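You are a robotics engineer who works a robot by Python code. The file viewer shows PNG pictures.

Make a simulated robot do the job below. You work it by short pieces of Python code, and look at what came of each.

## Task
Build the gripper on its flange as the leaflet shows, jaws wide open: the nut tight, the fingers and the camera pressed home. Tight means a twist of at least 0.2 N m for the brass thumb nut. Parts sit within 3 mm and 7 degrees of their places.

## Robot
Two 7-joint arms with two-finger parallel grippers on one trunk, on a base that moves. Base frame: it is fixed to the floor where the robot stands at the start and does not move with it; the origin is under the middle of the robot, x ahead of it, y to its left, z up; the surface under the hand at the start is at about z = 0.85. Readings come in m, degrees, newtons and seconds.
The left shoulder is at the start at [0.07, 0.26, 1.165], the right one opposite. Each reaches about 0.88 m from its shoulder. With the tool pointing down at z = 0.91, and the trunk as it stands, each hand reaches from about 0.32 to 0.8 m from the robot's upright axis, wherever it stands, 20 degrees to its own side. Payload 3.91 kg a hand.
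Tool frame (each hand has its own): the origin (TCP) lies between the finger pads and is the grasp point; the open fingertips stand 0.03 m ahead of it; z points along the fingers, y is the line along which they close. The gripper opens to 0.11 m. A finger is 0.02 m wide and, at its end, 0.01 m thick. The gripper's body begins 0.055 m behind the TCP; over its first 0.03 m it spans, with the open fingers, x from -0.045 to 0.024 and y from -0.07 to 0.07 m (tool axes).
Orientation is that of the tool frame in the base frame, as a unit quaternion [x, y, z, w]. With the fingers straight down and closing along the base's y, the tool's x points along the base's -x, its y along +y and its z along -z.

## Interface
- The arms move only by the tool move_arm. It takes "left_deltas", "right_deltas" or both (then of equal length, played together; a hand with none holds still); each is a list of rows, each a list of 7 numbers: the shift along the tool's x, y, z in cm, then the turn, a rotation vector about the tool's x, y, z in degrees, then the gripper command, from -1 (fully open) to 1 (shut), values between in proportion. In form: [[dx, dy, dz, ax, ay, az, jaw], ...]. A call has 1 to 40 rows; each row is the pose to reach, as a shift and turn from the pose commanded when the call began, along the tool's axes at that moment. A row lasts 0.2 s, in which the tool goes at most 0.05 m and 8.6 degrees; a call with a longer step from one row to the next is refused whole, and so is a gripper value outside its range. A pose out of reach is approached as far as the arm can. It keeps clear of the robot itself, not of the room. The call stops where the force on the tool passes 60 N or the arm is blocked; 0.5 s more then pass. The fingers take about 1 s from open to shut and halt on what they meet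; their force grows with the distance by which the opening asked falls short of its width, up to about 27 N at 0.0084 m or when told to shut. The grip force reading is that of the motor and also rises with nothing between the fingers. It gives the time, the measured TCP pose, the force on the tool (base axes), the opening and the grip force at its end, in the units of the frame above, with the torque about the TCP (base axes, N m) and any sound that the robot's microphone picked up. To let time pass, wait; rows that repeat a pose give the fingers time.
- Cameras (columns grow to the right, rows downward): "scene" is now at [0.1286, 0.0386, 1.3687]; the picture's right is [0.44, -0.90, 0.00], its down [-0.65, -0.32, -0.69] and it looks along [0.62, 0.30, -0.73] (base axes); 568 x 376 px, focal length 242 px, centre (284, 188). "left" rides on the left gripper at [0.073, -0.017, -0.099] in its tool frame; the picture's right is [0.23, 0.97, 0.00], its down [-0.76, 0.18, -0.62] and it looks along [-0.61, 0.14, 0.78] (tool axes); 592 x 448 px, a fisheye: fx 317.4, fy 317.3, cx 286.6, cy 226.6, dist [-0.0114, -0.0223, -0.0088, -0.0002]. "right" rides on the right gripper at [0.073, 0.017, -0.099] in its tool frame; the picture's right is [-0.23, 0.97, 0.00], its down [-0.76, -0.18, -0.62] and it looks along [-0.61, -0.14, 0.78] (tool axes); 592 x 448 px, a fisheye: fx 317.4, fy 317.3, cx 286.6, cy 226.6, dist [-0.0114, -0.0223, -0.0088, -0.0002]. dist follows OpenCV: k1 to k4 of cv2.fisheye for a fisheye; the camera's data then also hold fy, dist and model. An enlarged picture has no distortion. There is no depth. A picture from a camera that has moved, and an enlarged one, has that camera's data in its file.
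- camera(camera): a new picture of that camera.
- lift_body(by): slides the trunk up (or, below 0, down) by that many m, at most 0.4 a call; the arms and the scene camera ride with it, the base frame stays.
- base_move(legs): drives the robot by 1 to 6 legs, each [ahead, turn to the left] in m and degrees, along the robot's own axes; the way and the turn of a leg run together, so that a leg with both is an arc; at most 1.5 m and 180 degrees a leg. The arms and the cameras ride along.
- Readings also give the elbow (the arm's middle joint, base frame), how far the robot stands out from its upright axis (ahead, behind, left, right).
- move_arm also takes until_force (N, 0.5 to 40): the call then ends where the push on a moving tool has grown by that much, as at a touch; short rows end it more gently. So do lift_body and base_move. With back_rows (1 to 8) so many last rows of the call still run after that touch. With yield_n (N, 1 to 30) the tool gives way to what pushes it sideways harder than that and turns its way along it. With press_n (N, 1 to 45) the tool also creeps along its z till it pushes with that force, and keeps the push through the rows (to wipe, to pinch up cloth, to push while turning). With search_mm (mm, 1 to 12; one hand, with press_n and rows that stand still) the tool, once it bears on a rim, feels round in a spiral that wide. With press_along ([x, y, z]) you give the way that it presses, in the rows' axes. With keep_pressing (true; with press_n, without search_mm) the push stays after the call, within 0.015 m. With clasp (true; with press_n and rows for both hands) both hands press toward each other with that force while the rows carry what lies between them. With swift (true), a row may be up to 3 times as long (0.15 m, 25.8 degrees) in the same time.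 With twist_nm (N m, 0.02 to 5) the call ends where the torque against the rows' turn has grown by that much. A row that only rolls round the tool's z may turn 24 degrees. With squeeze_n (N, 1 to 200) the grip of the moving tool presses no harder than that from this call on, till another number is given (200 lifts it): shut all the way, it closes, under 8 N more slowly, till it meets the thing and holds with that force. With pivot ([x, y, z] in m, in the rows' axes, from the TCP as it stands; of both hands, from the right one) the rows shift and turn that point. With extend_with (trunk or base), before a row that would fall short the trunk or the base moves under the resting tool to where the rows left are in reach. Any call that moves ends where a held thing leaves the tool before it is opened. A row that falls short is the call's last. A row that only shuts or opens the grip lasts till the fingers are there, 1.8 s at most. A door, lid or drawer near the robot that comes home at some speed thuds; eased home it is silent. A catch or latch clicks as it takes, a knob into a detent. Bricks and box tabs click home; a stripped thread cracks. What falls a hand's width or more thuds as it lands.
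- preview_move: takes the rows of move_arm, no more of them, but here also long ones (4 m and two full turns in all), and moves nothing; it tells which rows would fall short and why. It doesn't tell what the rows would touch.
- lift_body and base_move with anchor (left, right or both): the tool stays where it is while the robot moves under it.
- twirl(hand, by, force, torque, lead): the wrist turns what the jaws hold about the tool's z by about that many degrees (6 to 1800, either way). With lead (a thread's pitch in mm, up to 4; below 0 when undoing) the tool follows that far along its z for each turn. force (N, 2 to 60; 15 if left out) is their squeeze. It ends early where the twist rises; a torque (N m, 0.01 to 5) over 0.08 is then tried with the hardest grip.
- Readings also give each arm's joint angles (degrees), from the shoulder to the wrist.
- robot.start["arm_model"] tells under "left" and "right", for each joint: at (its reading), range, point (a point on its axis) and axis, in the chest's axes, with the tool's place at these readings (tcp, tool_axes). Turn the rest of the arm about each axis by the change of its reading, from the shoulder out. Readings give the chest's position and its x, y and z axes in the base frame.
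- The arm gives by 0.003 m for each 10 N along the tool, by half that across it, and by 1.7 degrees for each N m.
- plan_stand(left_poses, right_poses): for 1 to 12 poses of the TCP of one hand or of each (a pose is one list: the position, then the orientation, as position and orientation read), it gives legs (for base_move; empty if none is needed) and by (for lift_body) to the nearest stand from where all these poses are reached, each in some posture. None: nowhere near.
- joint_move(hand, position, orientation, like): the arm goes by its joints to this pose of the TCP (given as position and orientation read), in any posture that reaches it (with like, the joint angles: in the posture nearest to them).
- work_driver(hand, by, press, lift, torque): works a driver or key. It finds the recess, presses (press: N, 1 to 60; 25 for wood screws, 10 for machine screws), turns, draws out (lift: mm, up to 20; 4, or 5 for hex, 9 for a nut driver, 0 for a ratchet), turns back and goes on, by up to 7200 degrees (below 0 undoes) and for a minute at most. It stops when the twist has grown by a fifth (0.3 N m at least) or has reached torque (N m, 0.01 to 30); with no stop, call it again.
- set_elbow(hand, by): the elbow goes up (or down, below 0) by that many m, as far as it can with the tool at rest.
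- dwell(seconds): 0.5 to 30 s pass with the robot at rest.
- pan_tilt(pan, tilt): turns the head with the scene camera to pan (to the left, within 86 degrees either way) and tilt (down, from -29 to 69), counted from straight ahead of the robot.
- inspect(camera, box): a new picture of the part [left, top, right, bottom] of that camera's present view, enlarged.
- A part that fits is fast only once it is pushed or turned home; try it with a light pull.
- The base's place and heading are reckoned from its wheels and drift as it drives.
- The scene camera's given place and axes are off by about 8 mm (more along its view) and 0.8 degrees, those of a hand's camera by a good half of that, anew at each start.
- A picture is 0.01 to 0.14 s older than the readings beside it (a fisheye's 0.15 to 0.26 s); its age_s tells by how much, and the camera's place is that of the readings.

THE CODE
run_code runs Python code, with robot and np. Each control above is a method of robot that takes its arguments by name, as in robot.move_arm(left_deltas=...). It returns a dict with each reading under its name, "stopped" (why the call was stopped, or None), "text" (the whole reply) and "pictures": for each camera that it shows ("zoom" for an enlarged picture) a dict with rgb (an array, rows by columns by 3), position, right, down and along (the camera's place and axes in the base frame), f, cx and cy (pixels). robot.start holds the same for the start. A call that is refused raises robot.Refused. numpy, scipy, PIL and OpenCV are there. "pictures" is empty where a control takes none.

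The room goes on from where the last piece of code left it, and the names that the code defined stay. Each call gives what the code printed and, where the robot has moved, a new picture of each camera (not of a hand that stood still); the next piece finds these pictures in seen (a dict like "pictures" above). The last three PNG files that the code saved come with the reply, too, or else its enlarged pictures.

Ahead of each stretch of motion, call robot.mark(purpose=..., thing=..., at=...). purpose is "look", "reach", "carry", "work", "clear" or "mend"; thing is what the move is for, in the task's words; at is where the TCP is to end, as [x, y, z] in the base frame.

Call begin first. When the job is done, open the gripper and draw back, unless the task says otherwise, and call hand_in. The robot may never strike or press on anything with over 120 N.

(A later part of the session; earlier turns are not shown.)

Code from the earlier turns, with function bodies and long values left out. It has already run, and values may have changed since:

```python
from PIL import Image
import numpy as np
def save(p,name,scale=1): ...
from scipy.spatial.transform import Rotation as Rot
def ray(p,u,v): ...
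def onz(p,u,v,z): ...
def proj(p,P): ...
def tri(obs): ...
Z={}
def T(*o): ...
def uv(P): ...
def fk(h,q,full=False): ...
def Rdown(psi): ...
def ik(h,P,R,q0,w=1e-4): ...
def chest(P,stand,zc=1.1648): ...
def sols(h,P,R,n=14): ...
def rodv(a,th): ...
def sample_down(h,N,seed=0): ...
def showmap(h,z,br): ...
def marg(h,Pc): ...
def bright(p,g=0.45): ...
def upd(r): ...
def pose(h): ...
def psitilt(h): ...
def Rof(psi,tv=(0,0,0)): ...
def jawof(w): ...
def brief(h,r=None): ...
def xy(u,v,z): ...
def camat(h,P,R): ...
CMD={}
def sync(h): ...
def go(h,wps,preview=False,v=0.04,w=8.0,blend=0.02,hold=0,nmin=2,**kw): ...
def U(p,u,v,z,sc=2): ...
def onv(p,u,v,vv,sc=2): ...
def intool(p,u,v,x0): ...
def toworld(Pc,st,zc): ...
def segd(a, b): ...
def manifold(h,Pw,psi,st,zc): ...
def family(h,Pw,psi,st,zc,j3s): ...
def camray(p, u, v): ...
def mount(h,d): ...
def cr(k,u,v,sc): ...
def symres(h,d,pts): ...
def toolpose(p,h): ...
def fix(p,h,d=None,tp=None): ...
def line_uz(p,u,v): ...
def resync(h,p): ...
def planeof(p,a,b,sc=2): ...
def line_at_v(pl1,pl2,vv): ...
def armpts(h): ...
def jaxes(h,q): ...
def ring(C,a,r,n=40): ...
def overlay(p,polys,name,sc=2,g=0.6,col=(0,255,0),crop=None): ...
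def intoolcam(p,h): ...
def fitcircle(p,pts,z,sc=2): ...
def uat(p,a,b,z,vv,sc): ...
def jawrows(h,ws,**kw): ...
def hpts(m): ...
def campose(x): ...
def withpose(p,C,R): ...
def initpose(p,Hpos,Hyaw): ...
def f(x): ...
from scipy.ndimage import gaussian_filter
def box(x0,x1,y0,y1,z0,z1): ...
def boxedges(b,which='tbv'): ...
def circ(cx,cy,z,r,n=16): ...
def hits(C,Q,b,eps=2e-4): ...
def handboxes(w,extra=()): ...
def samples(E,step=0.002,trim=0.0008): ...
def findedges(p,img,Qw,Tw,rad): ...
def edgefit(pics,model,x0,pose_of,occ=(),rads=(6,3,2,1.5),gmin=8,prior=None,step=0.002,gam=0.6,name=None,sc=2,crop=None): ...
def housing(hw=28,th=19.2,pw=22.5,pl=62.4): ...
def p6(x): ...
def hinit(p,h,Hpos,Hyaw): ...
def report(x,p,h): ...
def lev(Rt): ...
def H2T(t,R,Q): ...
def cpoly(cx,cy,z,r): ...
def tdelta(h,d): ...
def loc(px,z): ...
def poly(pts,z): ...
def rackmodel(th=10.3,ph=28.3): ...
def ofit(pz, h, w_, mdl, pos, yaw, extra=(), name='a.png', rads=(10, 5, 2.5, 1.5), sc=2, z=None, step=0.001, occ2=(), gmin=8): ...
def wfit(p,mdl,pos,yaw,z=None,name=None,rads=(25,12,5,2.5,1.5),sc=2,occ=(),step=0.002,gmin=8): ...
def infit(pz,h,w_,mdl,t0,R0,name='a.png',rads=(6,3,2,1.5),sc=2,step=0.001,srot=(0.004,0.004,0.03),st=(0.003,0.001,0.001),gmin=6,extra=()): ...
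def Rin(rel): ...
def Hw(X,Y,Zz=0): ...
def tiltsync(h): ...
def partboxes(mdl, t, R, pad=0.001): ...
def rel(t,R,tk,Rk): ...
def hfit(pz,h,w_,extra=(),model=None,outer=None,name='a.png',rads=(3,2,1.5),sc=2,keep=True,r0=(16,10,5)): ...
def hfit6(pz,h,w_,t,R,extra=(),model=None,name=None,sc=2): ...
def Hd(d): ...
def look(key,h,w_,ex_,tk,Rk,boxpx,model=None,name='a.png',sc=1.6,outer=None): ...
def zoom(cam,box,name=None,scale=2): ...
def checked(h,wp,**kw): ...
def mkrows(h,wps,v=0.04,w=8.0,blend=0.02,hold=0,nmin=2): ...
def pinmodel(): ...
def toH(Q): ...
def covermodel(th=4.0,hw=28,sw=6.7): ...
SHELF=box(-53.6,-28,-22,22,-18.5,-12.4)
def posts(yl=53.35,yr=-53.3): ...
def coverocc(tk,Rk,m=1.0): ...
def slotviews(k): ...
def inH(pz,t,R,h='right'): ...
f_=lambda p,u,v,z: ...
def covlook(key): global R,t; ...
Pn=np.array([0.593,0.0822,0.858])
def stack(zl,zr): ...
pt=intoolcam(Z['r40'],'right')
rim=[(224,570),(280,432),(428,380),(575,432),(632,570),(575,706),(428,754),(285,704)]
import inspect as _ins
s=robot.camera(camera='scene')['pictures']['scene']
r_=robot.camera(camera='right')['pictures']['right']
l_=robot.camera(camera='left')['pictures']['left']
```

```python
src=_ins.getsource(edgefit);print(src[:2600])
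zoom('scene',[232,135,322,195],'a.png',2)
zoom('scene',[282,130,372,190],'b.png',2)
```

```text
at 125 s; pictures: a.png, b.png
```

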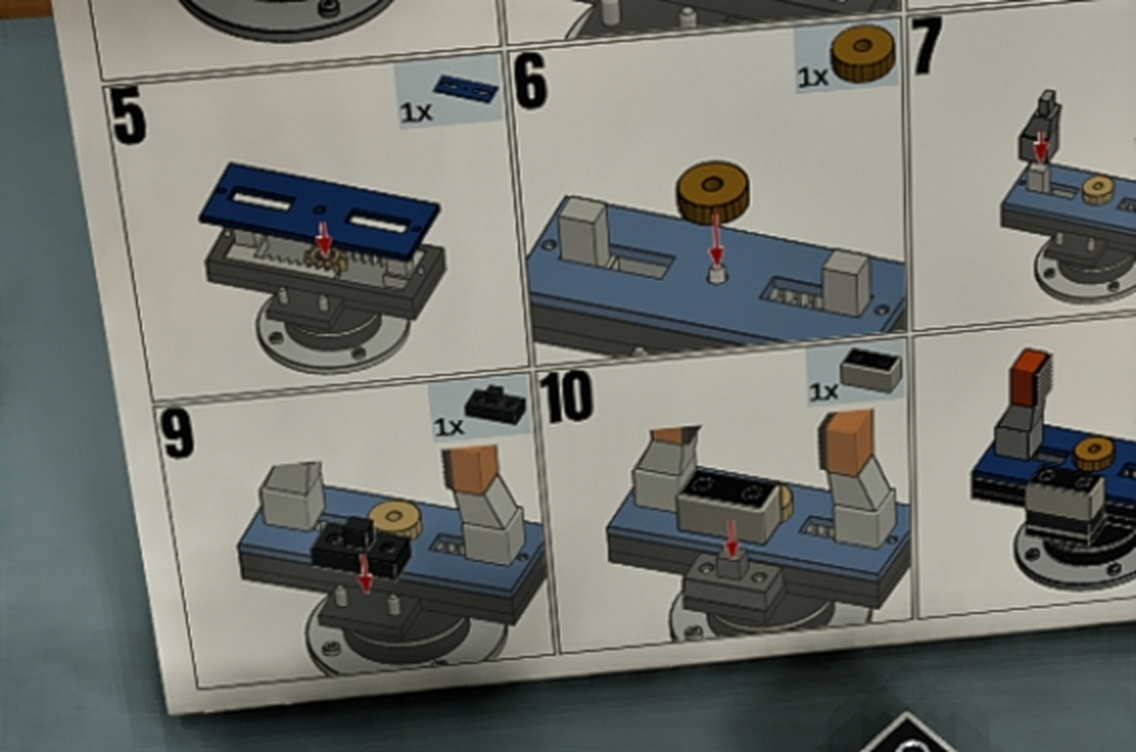

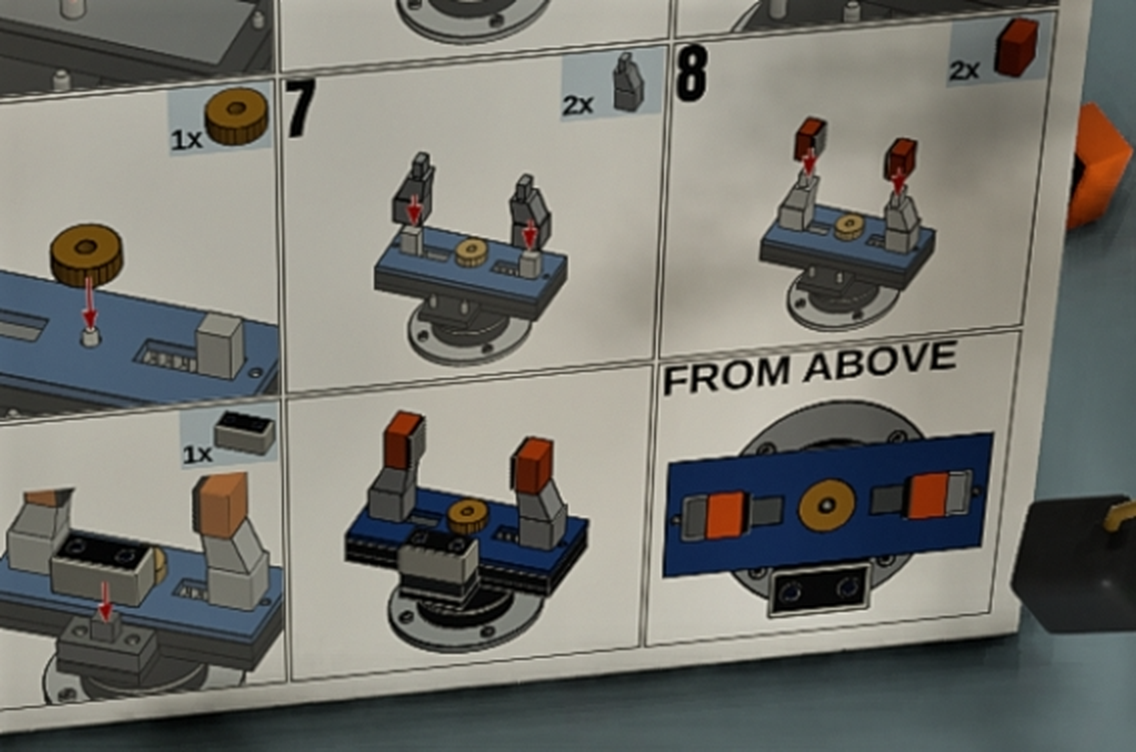

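```python
h='right'
d=tdelta(h,[0.6,-2.3,38.0])
tgt=CMD[h][:3]+d
robot.mark(purpose='reach',thing='brass thumb nut',at=tgt.tolist())
go(h,[dict(dp=tdelta(h,[0.6,-2.3,20]),v=0.015),dict(p=tgt,v=0.007)],blend=0.005)
Z['r41']=zoom('right',[225,130,375,243],'a.png',2)
print(Z['r41']['f'],Z['r41']['rgb'].shape)
```

```text
cmd [  0.5906   0.0819   0.882  -68.1432   0.       0.       0.    ] read-cmd mm [-1.4 -0.8 -1.9]
right p [0.5892 0.0811 0.8801] psi -68.14 tilt [0.13 0.19] F [0.3, 0.5, 0.0] T [0.0, -0.01, -0.02] w 0.0419 gf 0.1 q [74, 46, -124, 97, -46, -16, -129] t 126.0
   > right joints allow a turn about the tool's z of: [310.0, -50.0]
1185.2 (592, 592, 3)
at 126 s; pictures: scene, right, a.png
```

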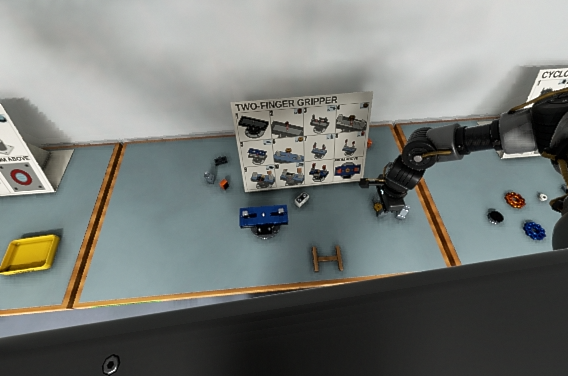

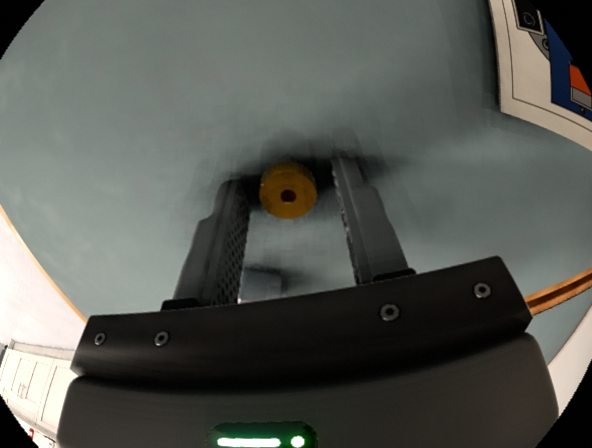

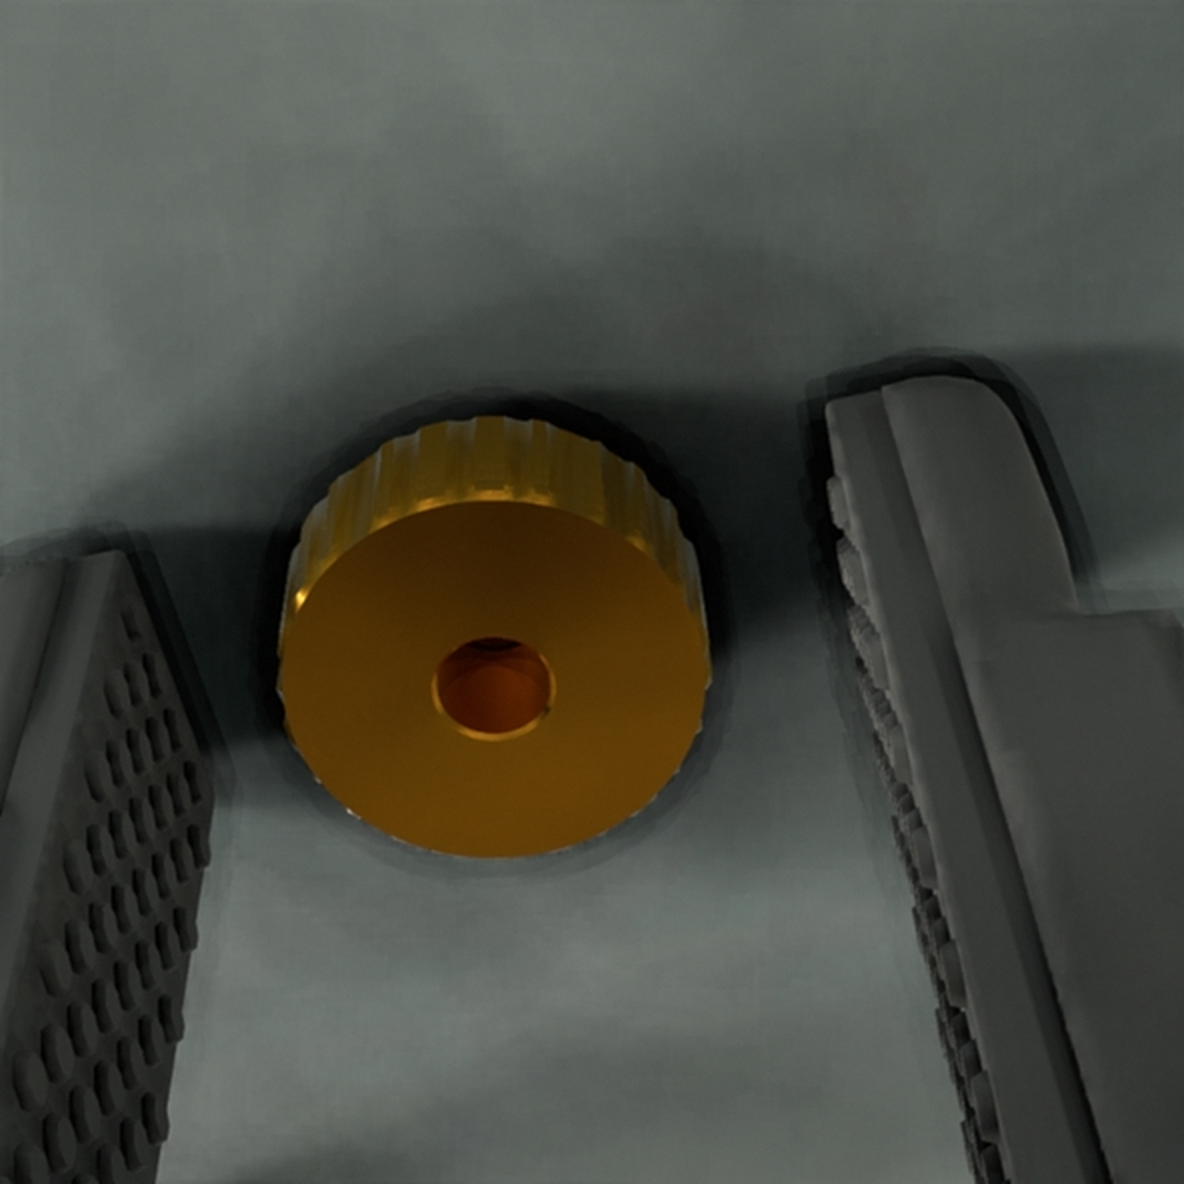

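```python
pt=intoolcam(Z['r41'],'right')
rim=[(495,502),(400,521),(330,572),(283,680),(310,768),(385,830),(495,857),(600,835),(680,765),(707,680),(665,575),(590,519)]
hole=[(495,637),(432,688),(495,741),(556,688),(452,651),(538,651),(450,727),(540,725)]
for z in (0.020,0.021,0.022,0.023,0.024):
    c,r,e=fitcircle(pt,rim,z);c2,r2,e2=fitcircle(pt,hole,z);print(z,np.round(c*1000,2),round(r*2000,2),round(e*1000,2),'| hole',np.round(c2*1000,2),round(r2*2000,2))
# bottom edge
bot=[(495,417),(420,432),(380,447),(330,487),(600,442),(635,465),(675,505)]
for z in (0.030,0.031,0.032,0.033,0.034):
    c,r,e=fitcircle(pt,bot,z);print(z,np.round(c*1000,2),round(r*2000,2))
print(toolpose(Z['r41'],'right')[0])
```

```text
0.02 [ 1.13 -0.28] 25.23 0.07 | hole [ 1.11 -0.35] 7.45
0.021 [ 0.49 -0.43] 25.44 0.07 | hole [ 0.47 -0.5 ] 7.52
0.022 [-0.14 -0.58] 25.65 0.07 | hole [-0.16 -0.65] 7.58
0.023 [-0.78 -0.73] 25.87 0.07 | hole [-0.8 -0.8] 7.64
0.024 [-1.41 -0.88] 26.08 0.07 | hole [-1.43 -0.95] 7.7
0.03 [ 0.62 -0.42] 26.58
0.031 [ 0.03 -0.56] 26.79
0.032 [-0.57 -0.7 ] 26.99
0.033 [-1.16 -0.84] 27.2
0.034 [-1.75 -0.98] 27.41
[0.5909 0.0812 0.8788]
at 126 s; pictures: none, as the robot has not moved
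```

```python
jawrows('right',[0.0],squeeze_n=20)
Z['r42']=zoom('right',[225,130,375,243],'a.png',2)
```

```text
right p [0.5893 0.0811 0.88  ] psi -68.14 tilt [0.03 0.25] F [-0.1, -0.1, 0.4] T [0.0, 0.0, 0.01] w 0.0249 gf 16.0 q [74, 46, -124, 96, -46, -16, -129] t 127.5
   > right joints allow a turn about the tool's z of: [310.0, -50.0]
at 128 s; pictures: scene, right, a.png
```

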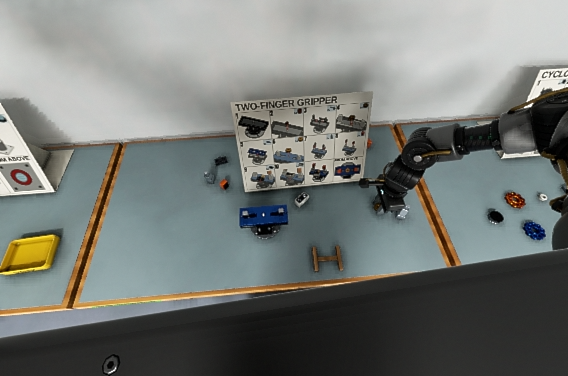

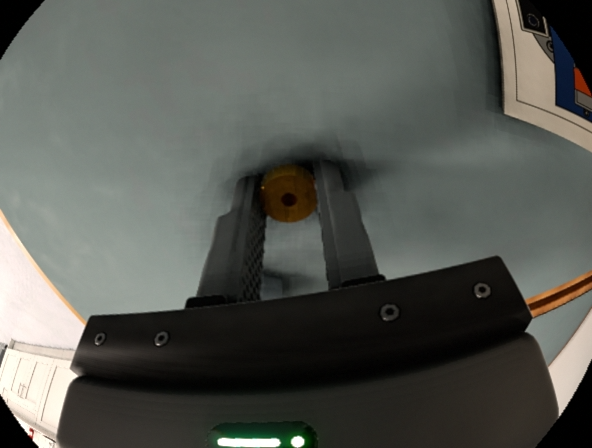

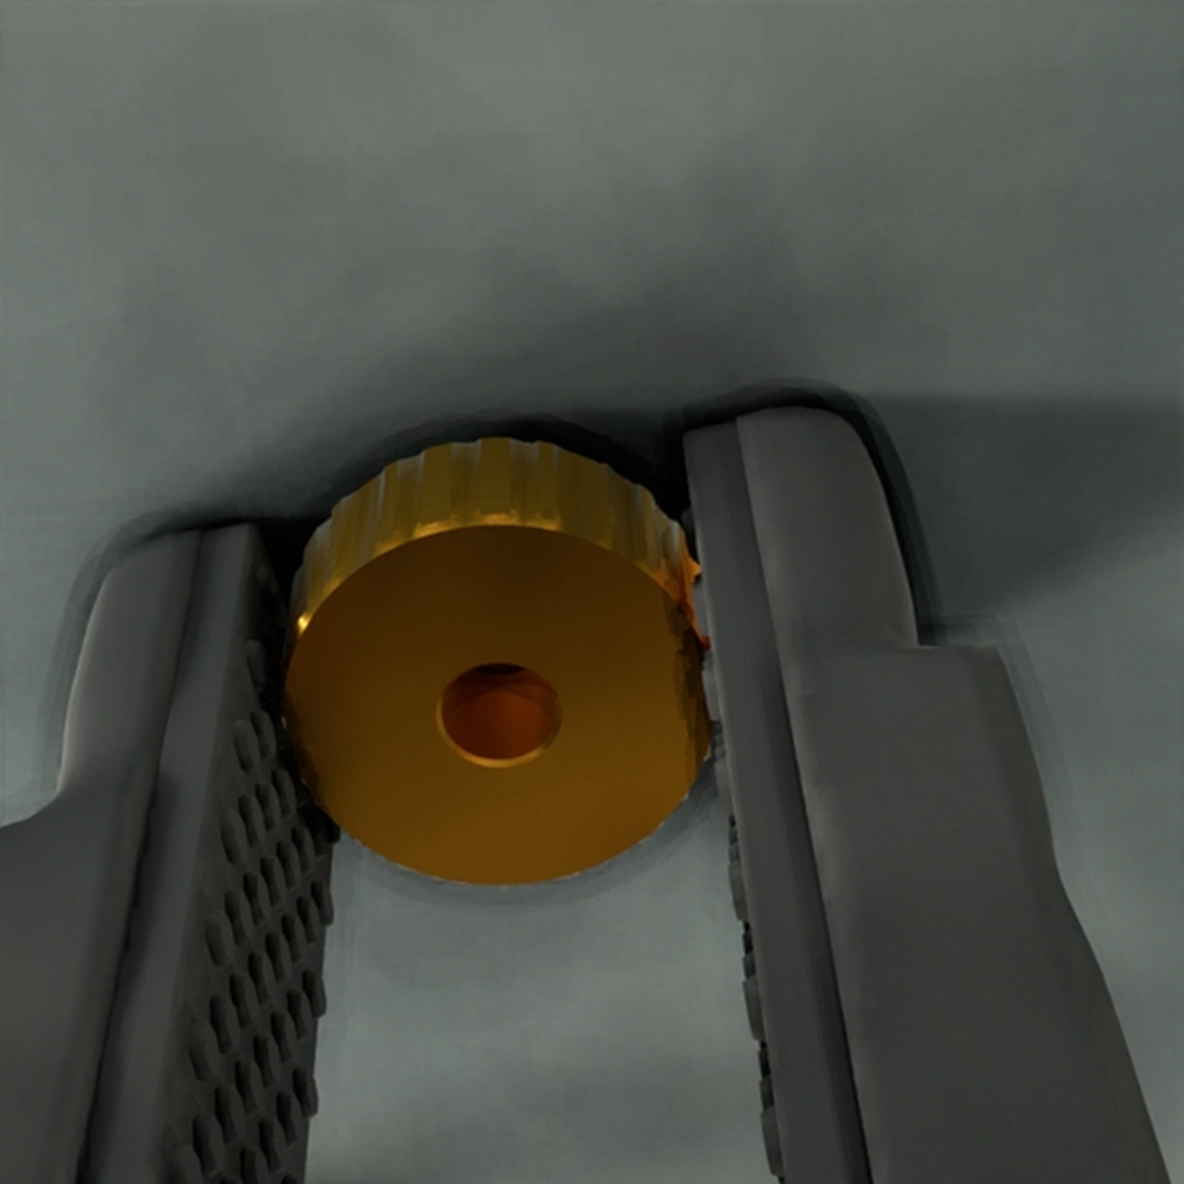

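```python
def NUTm(r=12.75,rb=13.2,H=10,rh=3.75):
    return circ(0,0,0,r,32)+circ(0,0,0,rh,16),[box(-9,9,-9,9,-H,-0.5)]
def nutfit(pz,t0,w_=0.025,name='a.png',zfix=None,tilt=True):
    p=intoolcam(pz,'right');occ=[(np.zeros(3),np.eye(3),handboxes(w_))]
    R0=np.diag([-1.,1,-1])
    po=lambda x:(x[:3],Rot.from_rotvec([x[3],x[4],0]).as_matrix()@R0)
    def pr(x):
        o=[x[3]/(0.05 if tilt else 0.0001),x[4]/(0.05 if tilt else 0.0001)]
        if zfix is not None:o.append((x[2]-zfix)/0.00002)
        else: o+= [(x[5]-0.01275)/0.000002]
        return np.array(o)
    x,sd,e,n=edgefit([p],lambda x:NUTm(r=x[5]*1000,rh=x[6]*1000),np.r_[t0,0,0,0.01275,0.00375],po,occ,rads=(5,3,2,1.5),name=name,sc=2,prior=pr,step=0.0005,gmin=4)
    print('nut top in tool',np.round(x[:3]*1000,2),'tilt',np.round(np.degrees(x[3:5]),2),'r',np.round(x[5:]*1000,2),'sd',np.round(sd*1000,2),'e %.2f n %d'%(e,n));return x
x1=nutfit(Z['r41'],np.array([-0.0001,-0.0006,0.022]),0.042,'a.png',zfix=0.022)
x2=nutfit(Z['r42'],np.array([-0.0019,-0.0005,0.022]),0.025,'b.png',zfix=0.022)
x1=nutfit(Z['r41'],np.array([-0.0001,-0.0006,0.022]),0.042,None,tilt=False)
x2=nutfit(Z['r42'],np.array([-0.0019,-0.0005,0.022]),0.025,None,tilt=False)
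```

```text
nut top in tool [-0.05 -0.63 22.  ] tilt [0.32 0.13] r [12.92  3.48] sd [0.01 0.01 0.01 2.98 3.85 0.02 0.03] e 0.20 n 144
nut top in tool [-1.98 -0.75 22.  ] tilt [ 0.15 -0.45] r [13.17  3.73] sd [0.01 0.02 0.01 2.93 4.88 0.03 0.03] e 0.14 n 112
nut top in tool [ 0.91 -0.4  20.47] tilt [0. 0.] r [12.75  3.44] sd [0.06 0.02 0.1  0.05 0.05 0.   0.03] e 0.21 n 144
nut top in tool [ 0.81 -0.1  17.71] tilt [ 0. -0.] r [12.75  3.63] sd [0.06 0.02 0.09 0.05 0.05 0.   0.03] e 0.17 n 112
at 128 s; pictures: a.png, b.png
```

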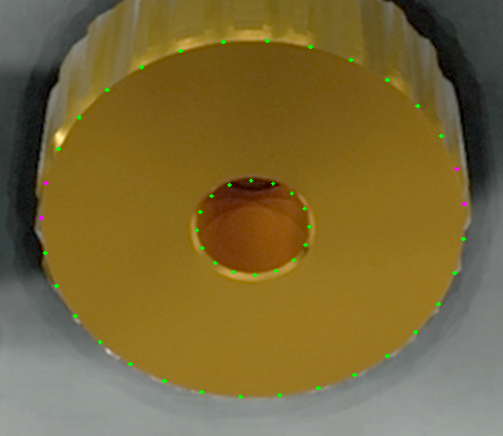

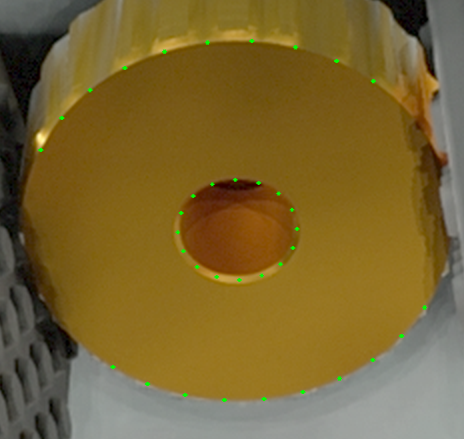

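```python
Z['s42']=zoom('scene',[360,190,400,220],'a.png',2)
Z['r42b']=zoom('right',[225,130,375,243],'b.png',2)
x2=nutfit(Z['r42b'],np.array([0,-0.0003,0.019]),0.025,None,zfix=0.019,tilt=False)
x1=nutfit(Z['r41'],np.array([0,-0.0003,0.022]),0.042,None,zfix=0.022,tilt=False)
```

```text
nut top in tool [-0.04 -0.29 19.  ] tilt [ 0. -0.] r [12.89  3.68] sd [0.01 0.02 0.01 0.05 0.05 0.01 0.03] e 0.15 n 102
nut top in tool [-0.06 -0.63 22.  ] tilt [0. 0.] r [12.91  3.49] sd [0.01 0.01 0.01 0.05 0.05 0.01 0.03] e 0.21 n 144
at 128 s; pictures: a.png, b.png
```

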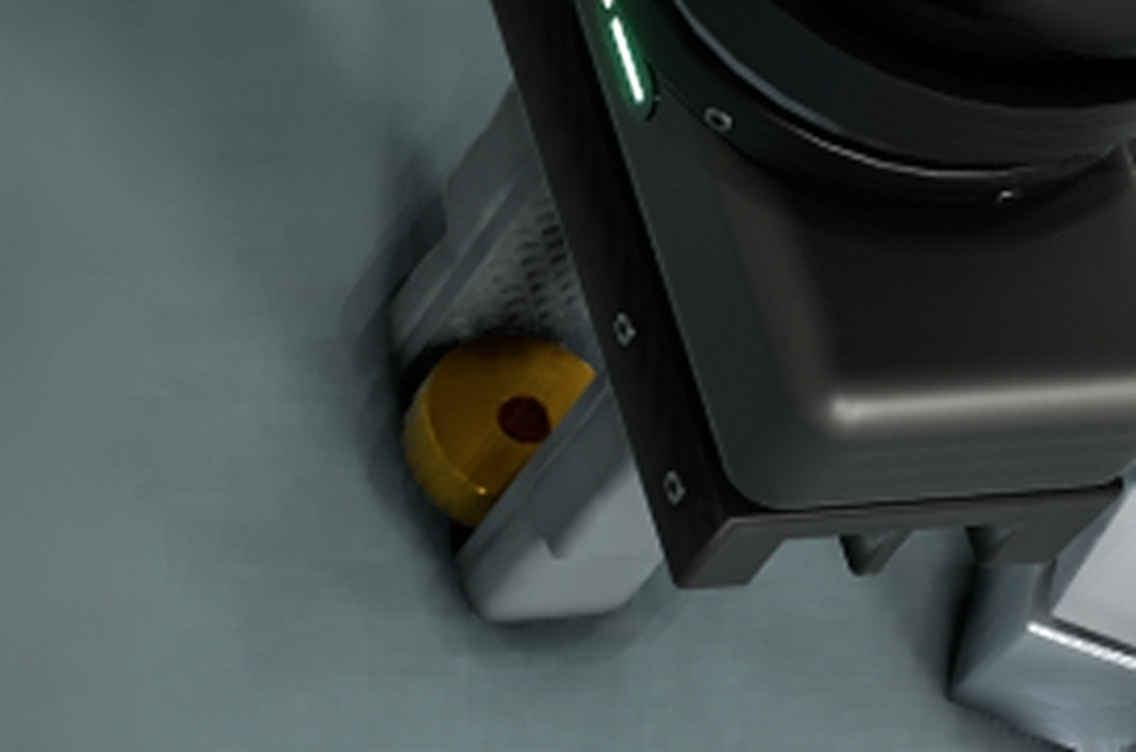

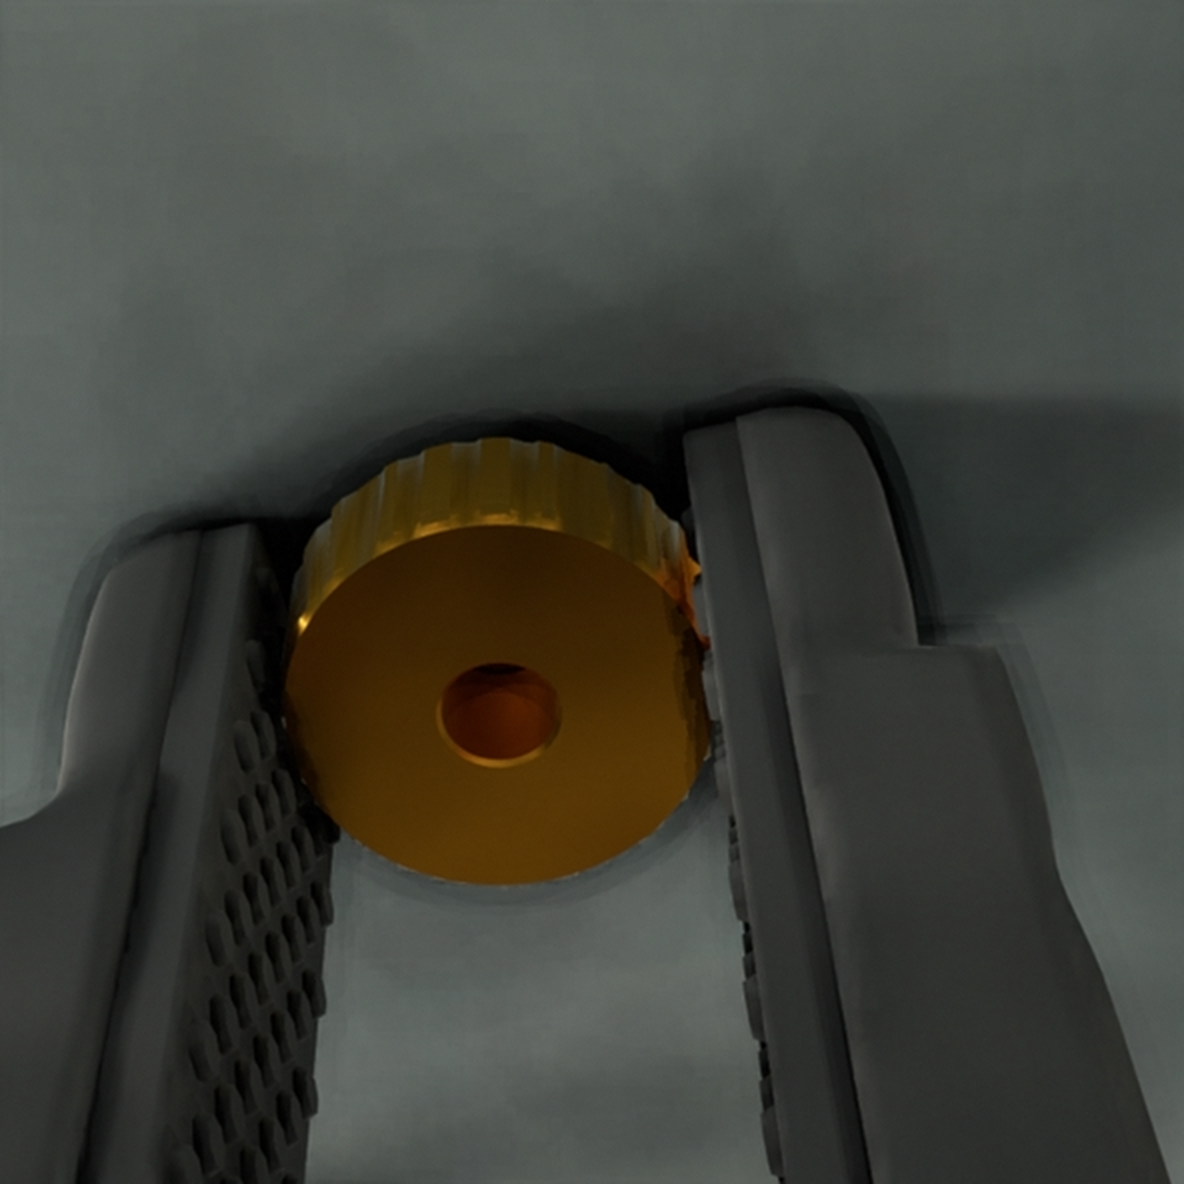

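```python
for k in ('r41','r42','r42b','r40'):
    print(k,{kk:(np.round(v,4) if not isinstance(v,str) else v) for kk,v in Z[k].items() if kk not in('rgb','right','down','along')})
a=Z['r41']['rgb'].astype(float).mean(2);b=Z['r42']['rgb'].astype(float).mean(2)
hp=lambda i:gaussian_filter(i,3)-gaussian_filter(i,20)
A_,B_=hp(a),hp(b)
for (y0,y1,x0,x1) in [(20,130,30,280),(20,130,300,560),(450,570,190,350)]:
    best=max(((np.corrcoef(A_[y0:y1,x0:x1].ravel(),B_[y0+dy:y1+dy,x0+dx:x1+dx].ravel())[0,1],dx,dy) for dy in range(-15,21) for dx in range(-10,11)))
    print(best)
Image.fromarray(np.clip(128+np.concatenate([A_,B_],1)*25,0,255).astype(np.uint8)).save('a.png')
```

```text
r41 {'position': array([0.5799, 0.1551, 0.978 ]), 'f': np.float64(1185.2), 'cx': np.float64(240.7), 'cy': np.float64(456.3), 'age_s': np.float64(0.199)}
r42 {'position': array([0.58  , 0.1552, 0.9778]), 'f': np.float64(1185.2), 'cx': np.float64(240.7), 'cy': np.float64(456.3), 'age_s': np.float64(0.204)}
r42b {'position': array([0.58  , 0.1552, 0.9778]), 'f': np.float64(1185.2), 'cx': np.float64(240.7), 'cy': np.float64(456.3), 'age_s': np.float64(0.204)}
r40 {'position': array([0.5813, 0.1567, 1.0188]), 'f': np.float64(1723.1), 'cx': np.float64(275.8), 'cy': np.float64(736.5), 'age_s': np.float64(0.179)}
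(np.float64(0.5508953387716936), 8, 9)
(np.float64(0.48593137630584216), 10, 9)
(np.float64(0.8218190425426302), -1, 13)
at 128 s; pictures: a.png
```

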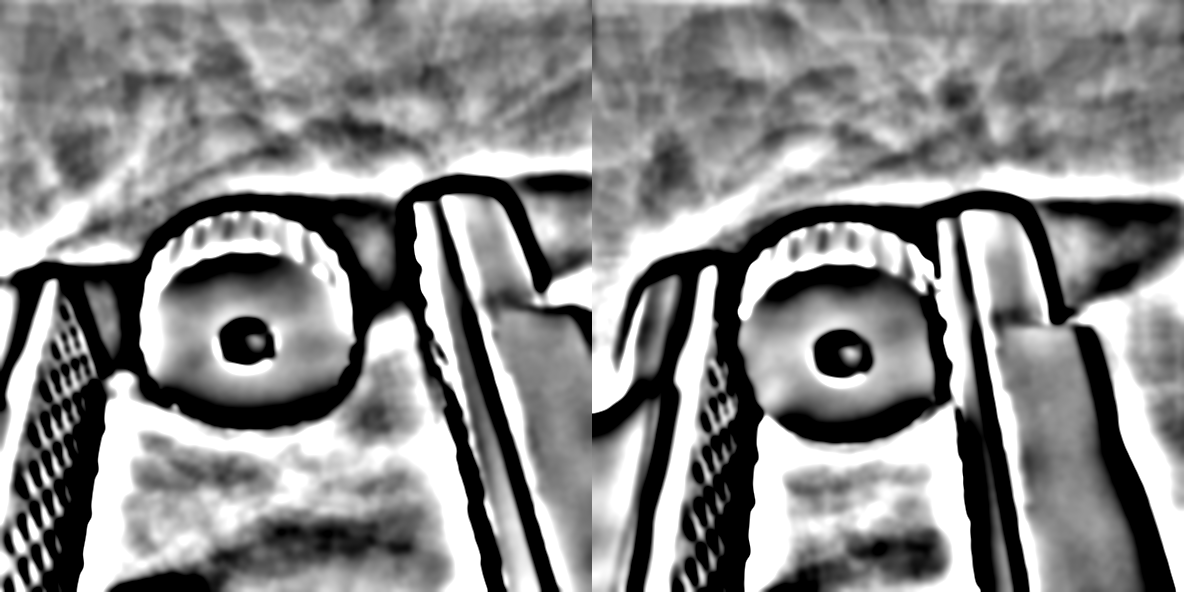

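```python
h='right'
tk=np.array([-0.0008,-0.0004,0.0302])   # nut's bottom centre in the tool
Rt=Rof(CMD[h][3])
tgt=Hw(0,0,12.6+9)-Rt@tk
print(tgt)
robot.mark(purpose='carry',thing='brass thumb nut',at=(Hw(0,0,12.6)-Rt@tk).tolist())
p0=CMD[h][:3].copy()
wp=[dict(p=p0+[0,0,0.04],v=0.025),dict(p=np.r_[p0[:2]*0.75+tgt[:2]*0.25,0.995],v=0.045),dict(p=np.r_[tgt[:2],0.997],v=0.045),dict(p=tgt,v=0.012)]
checked(h,wp,hold=1)
NUTB=[box(-14.5,13.5,-13.5,13.5,19,31)]
Rk=np.diag([-1.,1,-1])
o=look('r43',h,0.025,NUTB,tk,Rk,[130,20,450,300],model=stack(0.005,0.005))
```

```text
[0.4269 0.4241 0.9695]
cmd [  0.4269   0.4241   0.9695 -68.1432   0.       0.       0.    ] read-cmd mm [-2.2  0.   0.2]
right p [0.4247 0.4241 0.9697] psi -68.14 tilt [-0.03  0.16] F [-0.7, -1.4, -0.8] T [-0.03, 0.01, 0.0] w 0.0249 gf 16.7 q [80, -4, -113, 90, -68, -10, -82] t 130.8
   > right joints allow a turn about the tool's z of: [260.0, -100.0]
tool in housing mm [ 0.22  1.62 50.21] | housing [0.425  0.4222 0.9182] yaw 21.59 sd [0.03 0.04 0.1  0.71] e 0.40 n 268
   tilt by camera [-0.02  0.13]
part in housing mm [-0.24  0.84 20.01] rpy [ -0.13   0.03 -89.71]
at 131 s; pictures: scene, right, a.png
```

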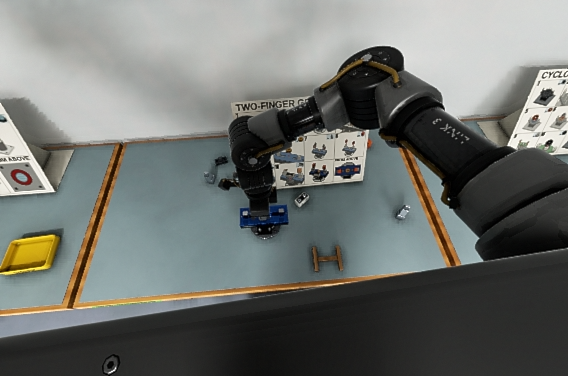

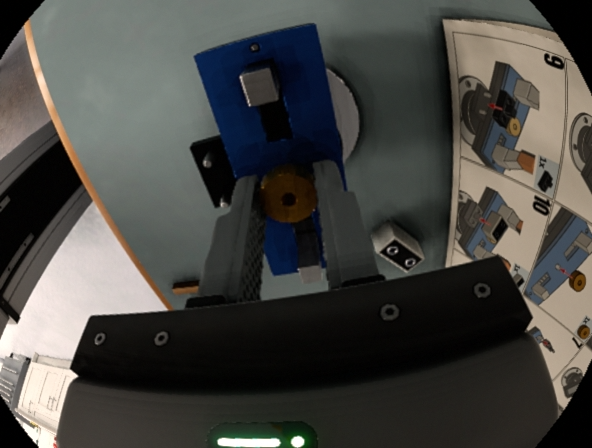

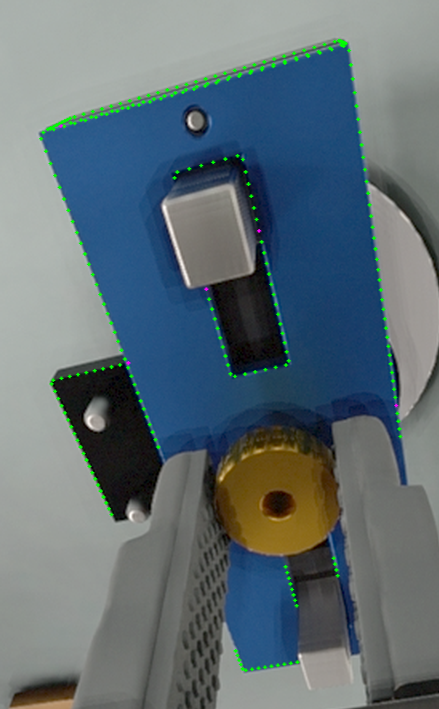

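```python
Z['r43n']=zoom('right',[225,130,375,243])
x2=nutfit(Z['r43n'],np.array([-0.0008,-0.0004,0.0202]),0.025,None,zfix=0.0202,tilt=False)
assert np.linalg.norm(x2[:2]-tk[:2])<0.0005
p0=CMD[h][:3].copy()
go(h,[dict(p=p0+Hd([0.24,-0.84,-4]),v=0.003),dict(p=p0+Hd([0.24,-0.84,-12]),v=0.0012)],blend=0.001,until_force=4)
o=look('r44',h,0.025,NUTB,tk,Rk,[130,20,450,300],model=stack(0.005,0.005))
```

```text
nut top in tool [-0.89 -0.48 20.2 ] tilt [ 0. -0.] r [13.11  3.79] sd [0.01 0.02 0.01 0.05 0.05 0.01 0.02] e 0.14 n 108
[synced] stopped: stopped in row 7 (right hand): the force on the tool changed by as much as was asked; the commanded pose now lies on the row's line, as far along as the tool got
right p [0.4269 0.4227 0.9612] psi -68.24 tilt [-0.09  0.06] F [1.0, -1.4, 0.8] T [0.01, -0.05, -0.01] w 0.0249 gf 16.2 q [79, -4, -114, 90, -67, -11, -82] t 132.6
   > right joints allow a turn about the tool's z of: [260.0, -100.0]
   > stopped in row 7 (right hand): the force on the tool changed by as much as was asked; the commanded pose now lies on the row's line, as far along as the tool got
tool in housing mm [ 0.25 -1.43 41.97] | housing [0.4268 0.4231 0.9189] yaw 21.81 sd [0.02 0.04 0.12 0.85] e 0.58 n 272
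   tilt by camera [-0.01  0.06]
part in housing mm [-0.18 -2.23 11.77] rpy [ -0.05   0.01 -89.87]
at 133 s; pictures: scene, right, a.png
```

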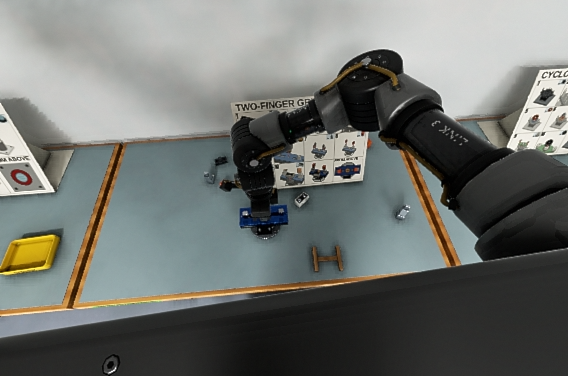

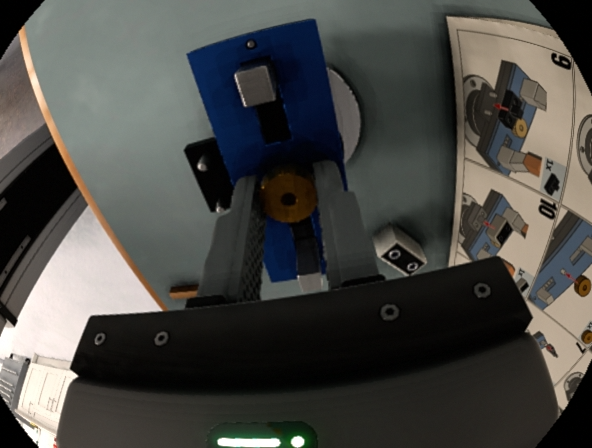

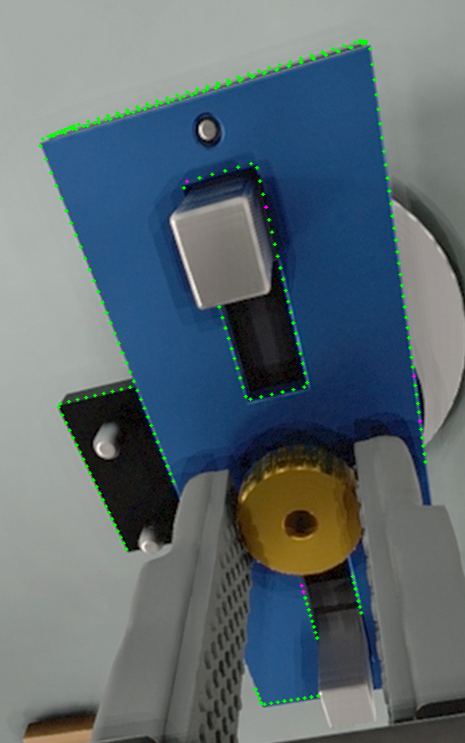

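```python
def TOP():
    E=boxedges(box(-28,28,-72,72,0,5),'t')+boxedges(box(-6.55,6.55,19.9,60.6,4,5),'t')+boxedges(box(-6.55,6.55,-60.6,-19.9,4,5),'t')
    E+=poly([(-30,22),(-53.6,22),(-53.6,-22),(-30,-22)],-12.4)
    return E,[box(-28,28,-72,72,-19,4),SHELF]+posts()
def multi(pz,h,w_,ex,mdl,t0,yaw0,name='a.png',dy=(-2,-1,0,1,2),dz=(-2,0,2),sc=2,crop=None):
    P,Rt=toolpose(pz,h);p=intoolcam(pz,h);occ=[(np.zeros(3),np.eye(3),handboxes(w_,ex))];res=[]
    for a in dy:
        for b in dz:
            x0=np.r_[t0+Rt.T@Hd([0,a,b]),np.radians(yaw0)]
            x,sd,e,n=edgefit([p],lambda x:mdl,x0,lev(Rt),occ,rads=(5,3,2,1.5));t,R=lev(Rt)(x);res.append((e,n,x));print(a,b,np.round(-R.T@t*1000,2),'yaw %.2f e %.2f n %d'%(np.degrees(x[3]),e,n))
    x=min(res,key=lambda r:r[0]/r[1])[2]
    x,sd,e,n=edgefit([p],lambda x:mdl,x,lev(Rt),occ,rads=(2,1.5),name=name,sc=sc,crop=crop);return lev(Rt)(x)
t,R=multi(Z['r44'],'right',0.025,NUTB,TOP(),o[2],21.8,name='a.png',sc=2.4)
rel(t,R,tk,Rk)
P_,Rt_=toolpose(Z['r43'],'right')
t3,R3=multi(Z['r43'],'right',0.025,NUTB,TOP(),Rt_.T@(np.array([0.425,0.4222,0.9182])-P_),21.6,name='b.png',sc=2.4,dy=(-1,0,1),dz=(0,))
rel(t3,R3,tk,Rk)
```

```text
-2 -2 [ 0.26 -1.56 42.03] yaw 21.80 e 0.29 n 191
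-2 0 [ 0.26 -1.56 42.03] yaw 21.79 e 0.29 n 191
-2 2 [ 0.35  0.18 42.2 ] yaw 21.70 e 0.24 n 157
-1 -2 [ 0.27 -1.56 42.04] yaw 21.79 e 0.29 n 191
-1 0 [ 0.26 -1.56 42.02] yaw 21.80 e 0.30 n 192
-1 2 [ 0.26 -1.56 42.03] yaw 21.79 e 0.30 n 191
0 -2 [ 0.26 -1.56 42.03] yaw 21.80 e 0.30 n 192
0 0 [ 0.27 -1.56 42.04] yaw 21.79 e 0.29 n 191
0 2 [ 0.27 -1.56 42.04] yaw 21.79 e 0.29 n 191
1 -2 [ 0.27 -1.56 42.03] yaw 21.79 e 0.29 n 193
1 0 [ 0.27 -1.56 42.04] yaw 21.79 e 0.29 n 191
1 2 [ 0.26 -1.56 42.03] yaw 21.80 e 0.30 n 192
2 -2 [ 0.33 -3.04 42.13] yaw 21.71 e 0.24 n 153
2 0 [ 0.33 -3.04 42.13] yaw 21.71 e 0.24 n 153
2 2 [ 0.33 -3.04 42.13] yaw 21.71 e 0.24 n 153
part in housing mm [-0.16 -2.35 11.83] rpy [ -0.05   0.01 -89.85]
-1 0 [ 0.19  1.57 50.2 ] yaw 21.65 e 0.23 n 194
0 0 [ 0.19  1.57 50.2 ] yaw 21.65 e 0.23 n 194
1 0 [ 0.19  0.78 50.2 ] yaw 21.67 e 0.26 n 178
part in housing mm [-0.28  0.78 20.  ] rpy [ -0.13   0.03 -89.76]
at 133 s; pictures: a.png, b.png
```

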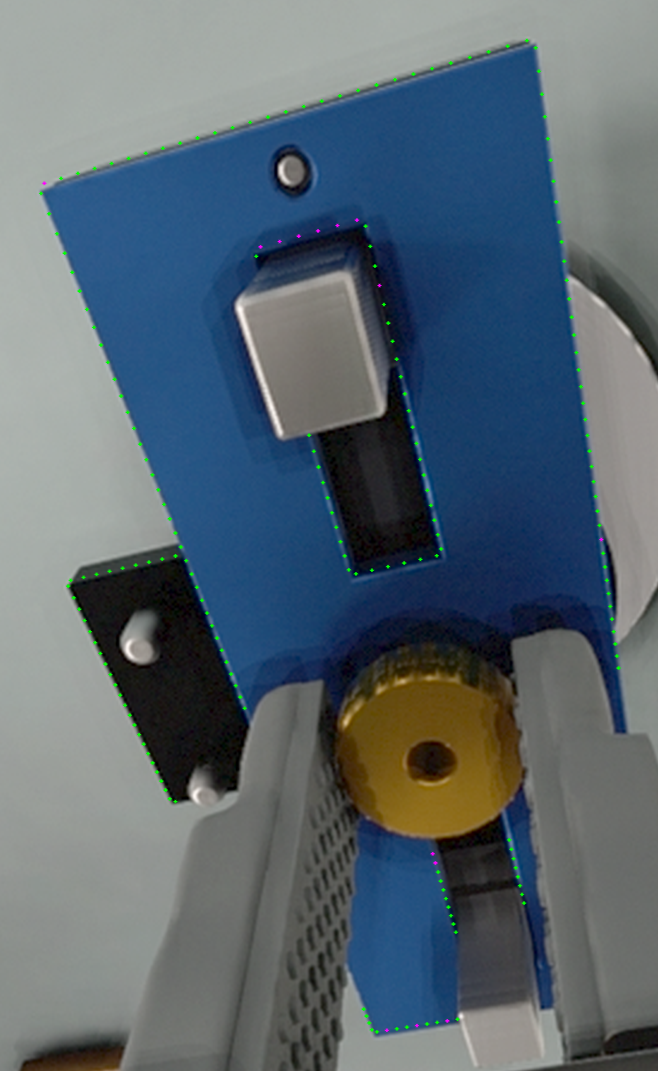

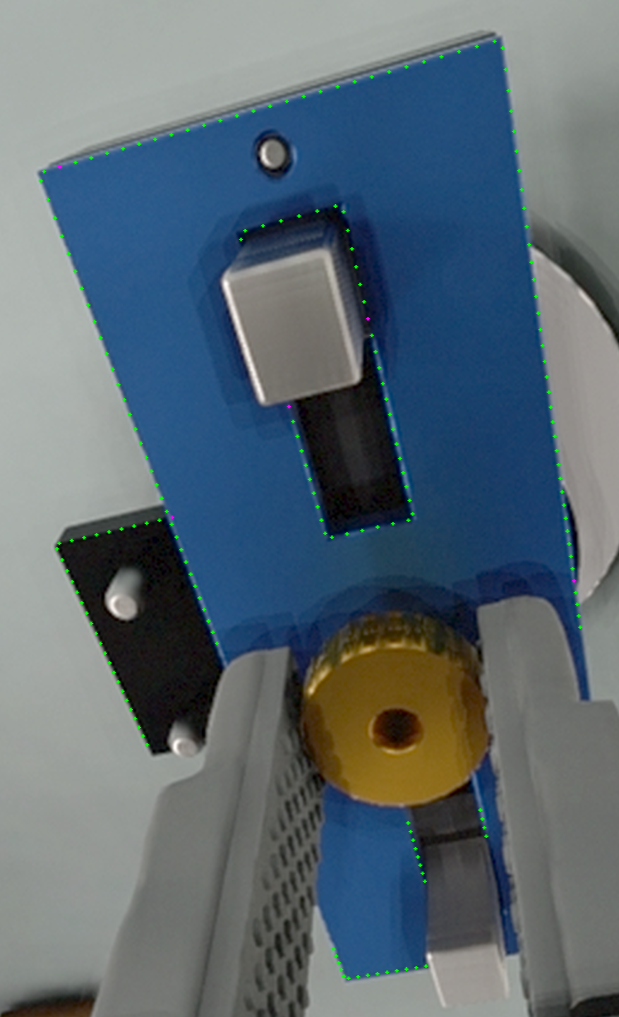

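```python
def multi(pz,h,w_,ex,mdl,t0,yaw0,name='a.png',dy=np.arange(-2,2.1,0.5),dz=(0,),dx=(0,),sc=2,crop=None,rads=(2,1.5,1.2),verbose=True):
    P,Rt=toolpose(pz,h);p=intoolcam(pz,h);occ=[(np.zeros(3),np.eye(3),handboxes(w_,ex))];res=[]
    for c in dx:
      for a in dy:
        for b in dz:
            x0=np.r_[t0+Rt.T@Hd([c,a,b]),np.radians(yaw0)]
            x,sd,e,n=edgefit([p],lambda x:mdl,x0,lev(Rt),occ,rads=rads);t,R=lev(Rt)(x);res.append((e,n,x))
            if verbose: print(c,a,b,np.round(-R.T@t*1000,2),'yaw %.2f e %.2f n %d'%(np.degrees(x[3]),e,n))
    x=max(res,key=lambda r:r[1]*(1-r[0]))[2]
    x,sd,e,n=edgefit([p],lambda x:mdl,x,lev(Rt),occ,rads=(1.5,1.2),name=name,sc=sc,crop=crop);t,R=lev(Rt)(x)
    print('best: tool in housing',np.round(-R.T@t*1000,2),'housing',np.round(P+Rt@t,4),'yaw %.2f e %.2f n %d'%(np.degrees(x[3]),e,n));return t,R
t,R=multi(Z['r44'],'right',0.025,NUTB,TOP(),t,21.8,name='a.png',sc=2.4)
rel(t,R,tk,Rk)
Z['r44n']=zoom('right',[250,160,330,240],'b.png',1.5)
```

```text
0 -2.0 0 [ 0.35  0.18 42.22] yaw 21.70 e 0.25 n 158
0 -1.5 0 [ 0.36  0.18 42.21] yaw 21.70 e 0.25 n 158
0 -1.0 0 [ 0.32 -0.87 42.15] yaw 21.73 e 0.24 n 197
0 -0.5 0 [ 0.32 -0.87 42.15] yaw 21.74 e 0.24 n 198
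0 0.0 0 [ 0.28 -1.56 42.08] yaw 21.79 e 0.25 n 186
0 0.5 0 [ 0.29 -1.56 42.09] yaw 21.78 e 0.25 n 184
0 1.0 0 [ 0.34 -3.03 42.14] yaw 21.70 e 0.24 n 152
0 1.5 0 [ 0.34 -3.03 42.14] yaw 21.70 e 0.24 n 152
0 2.0 0 [ 0.34 -3.03 42.14] yaw 21.70 e 0.24 n 152
best: tool in housing [ 0.32 -0.87 42.15] housing [0.4269 0.4225 0.9188] yaw 21.73 e 0.24 n 197
part in housing mm [-0.1  -1.66 11.95] rpy [ -0.05   0.01 -89.79]
at 133 s; pictures: a.png, b.png
```

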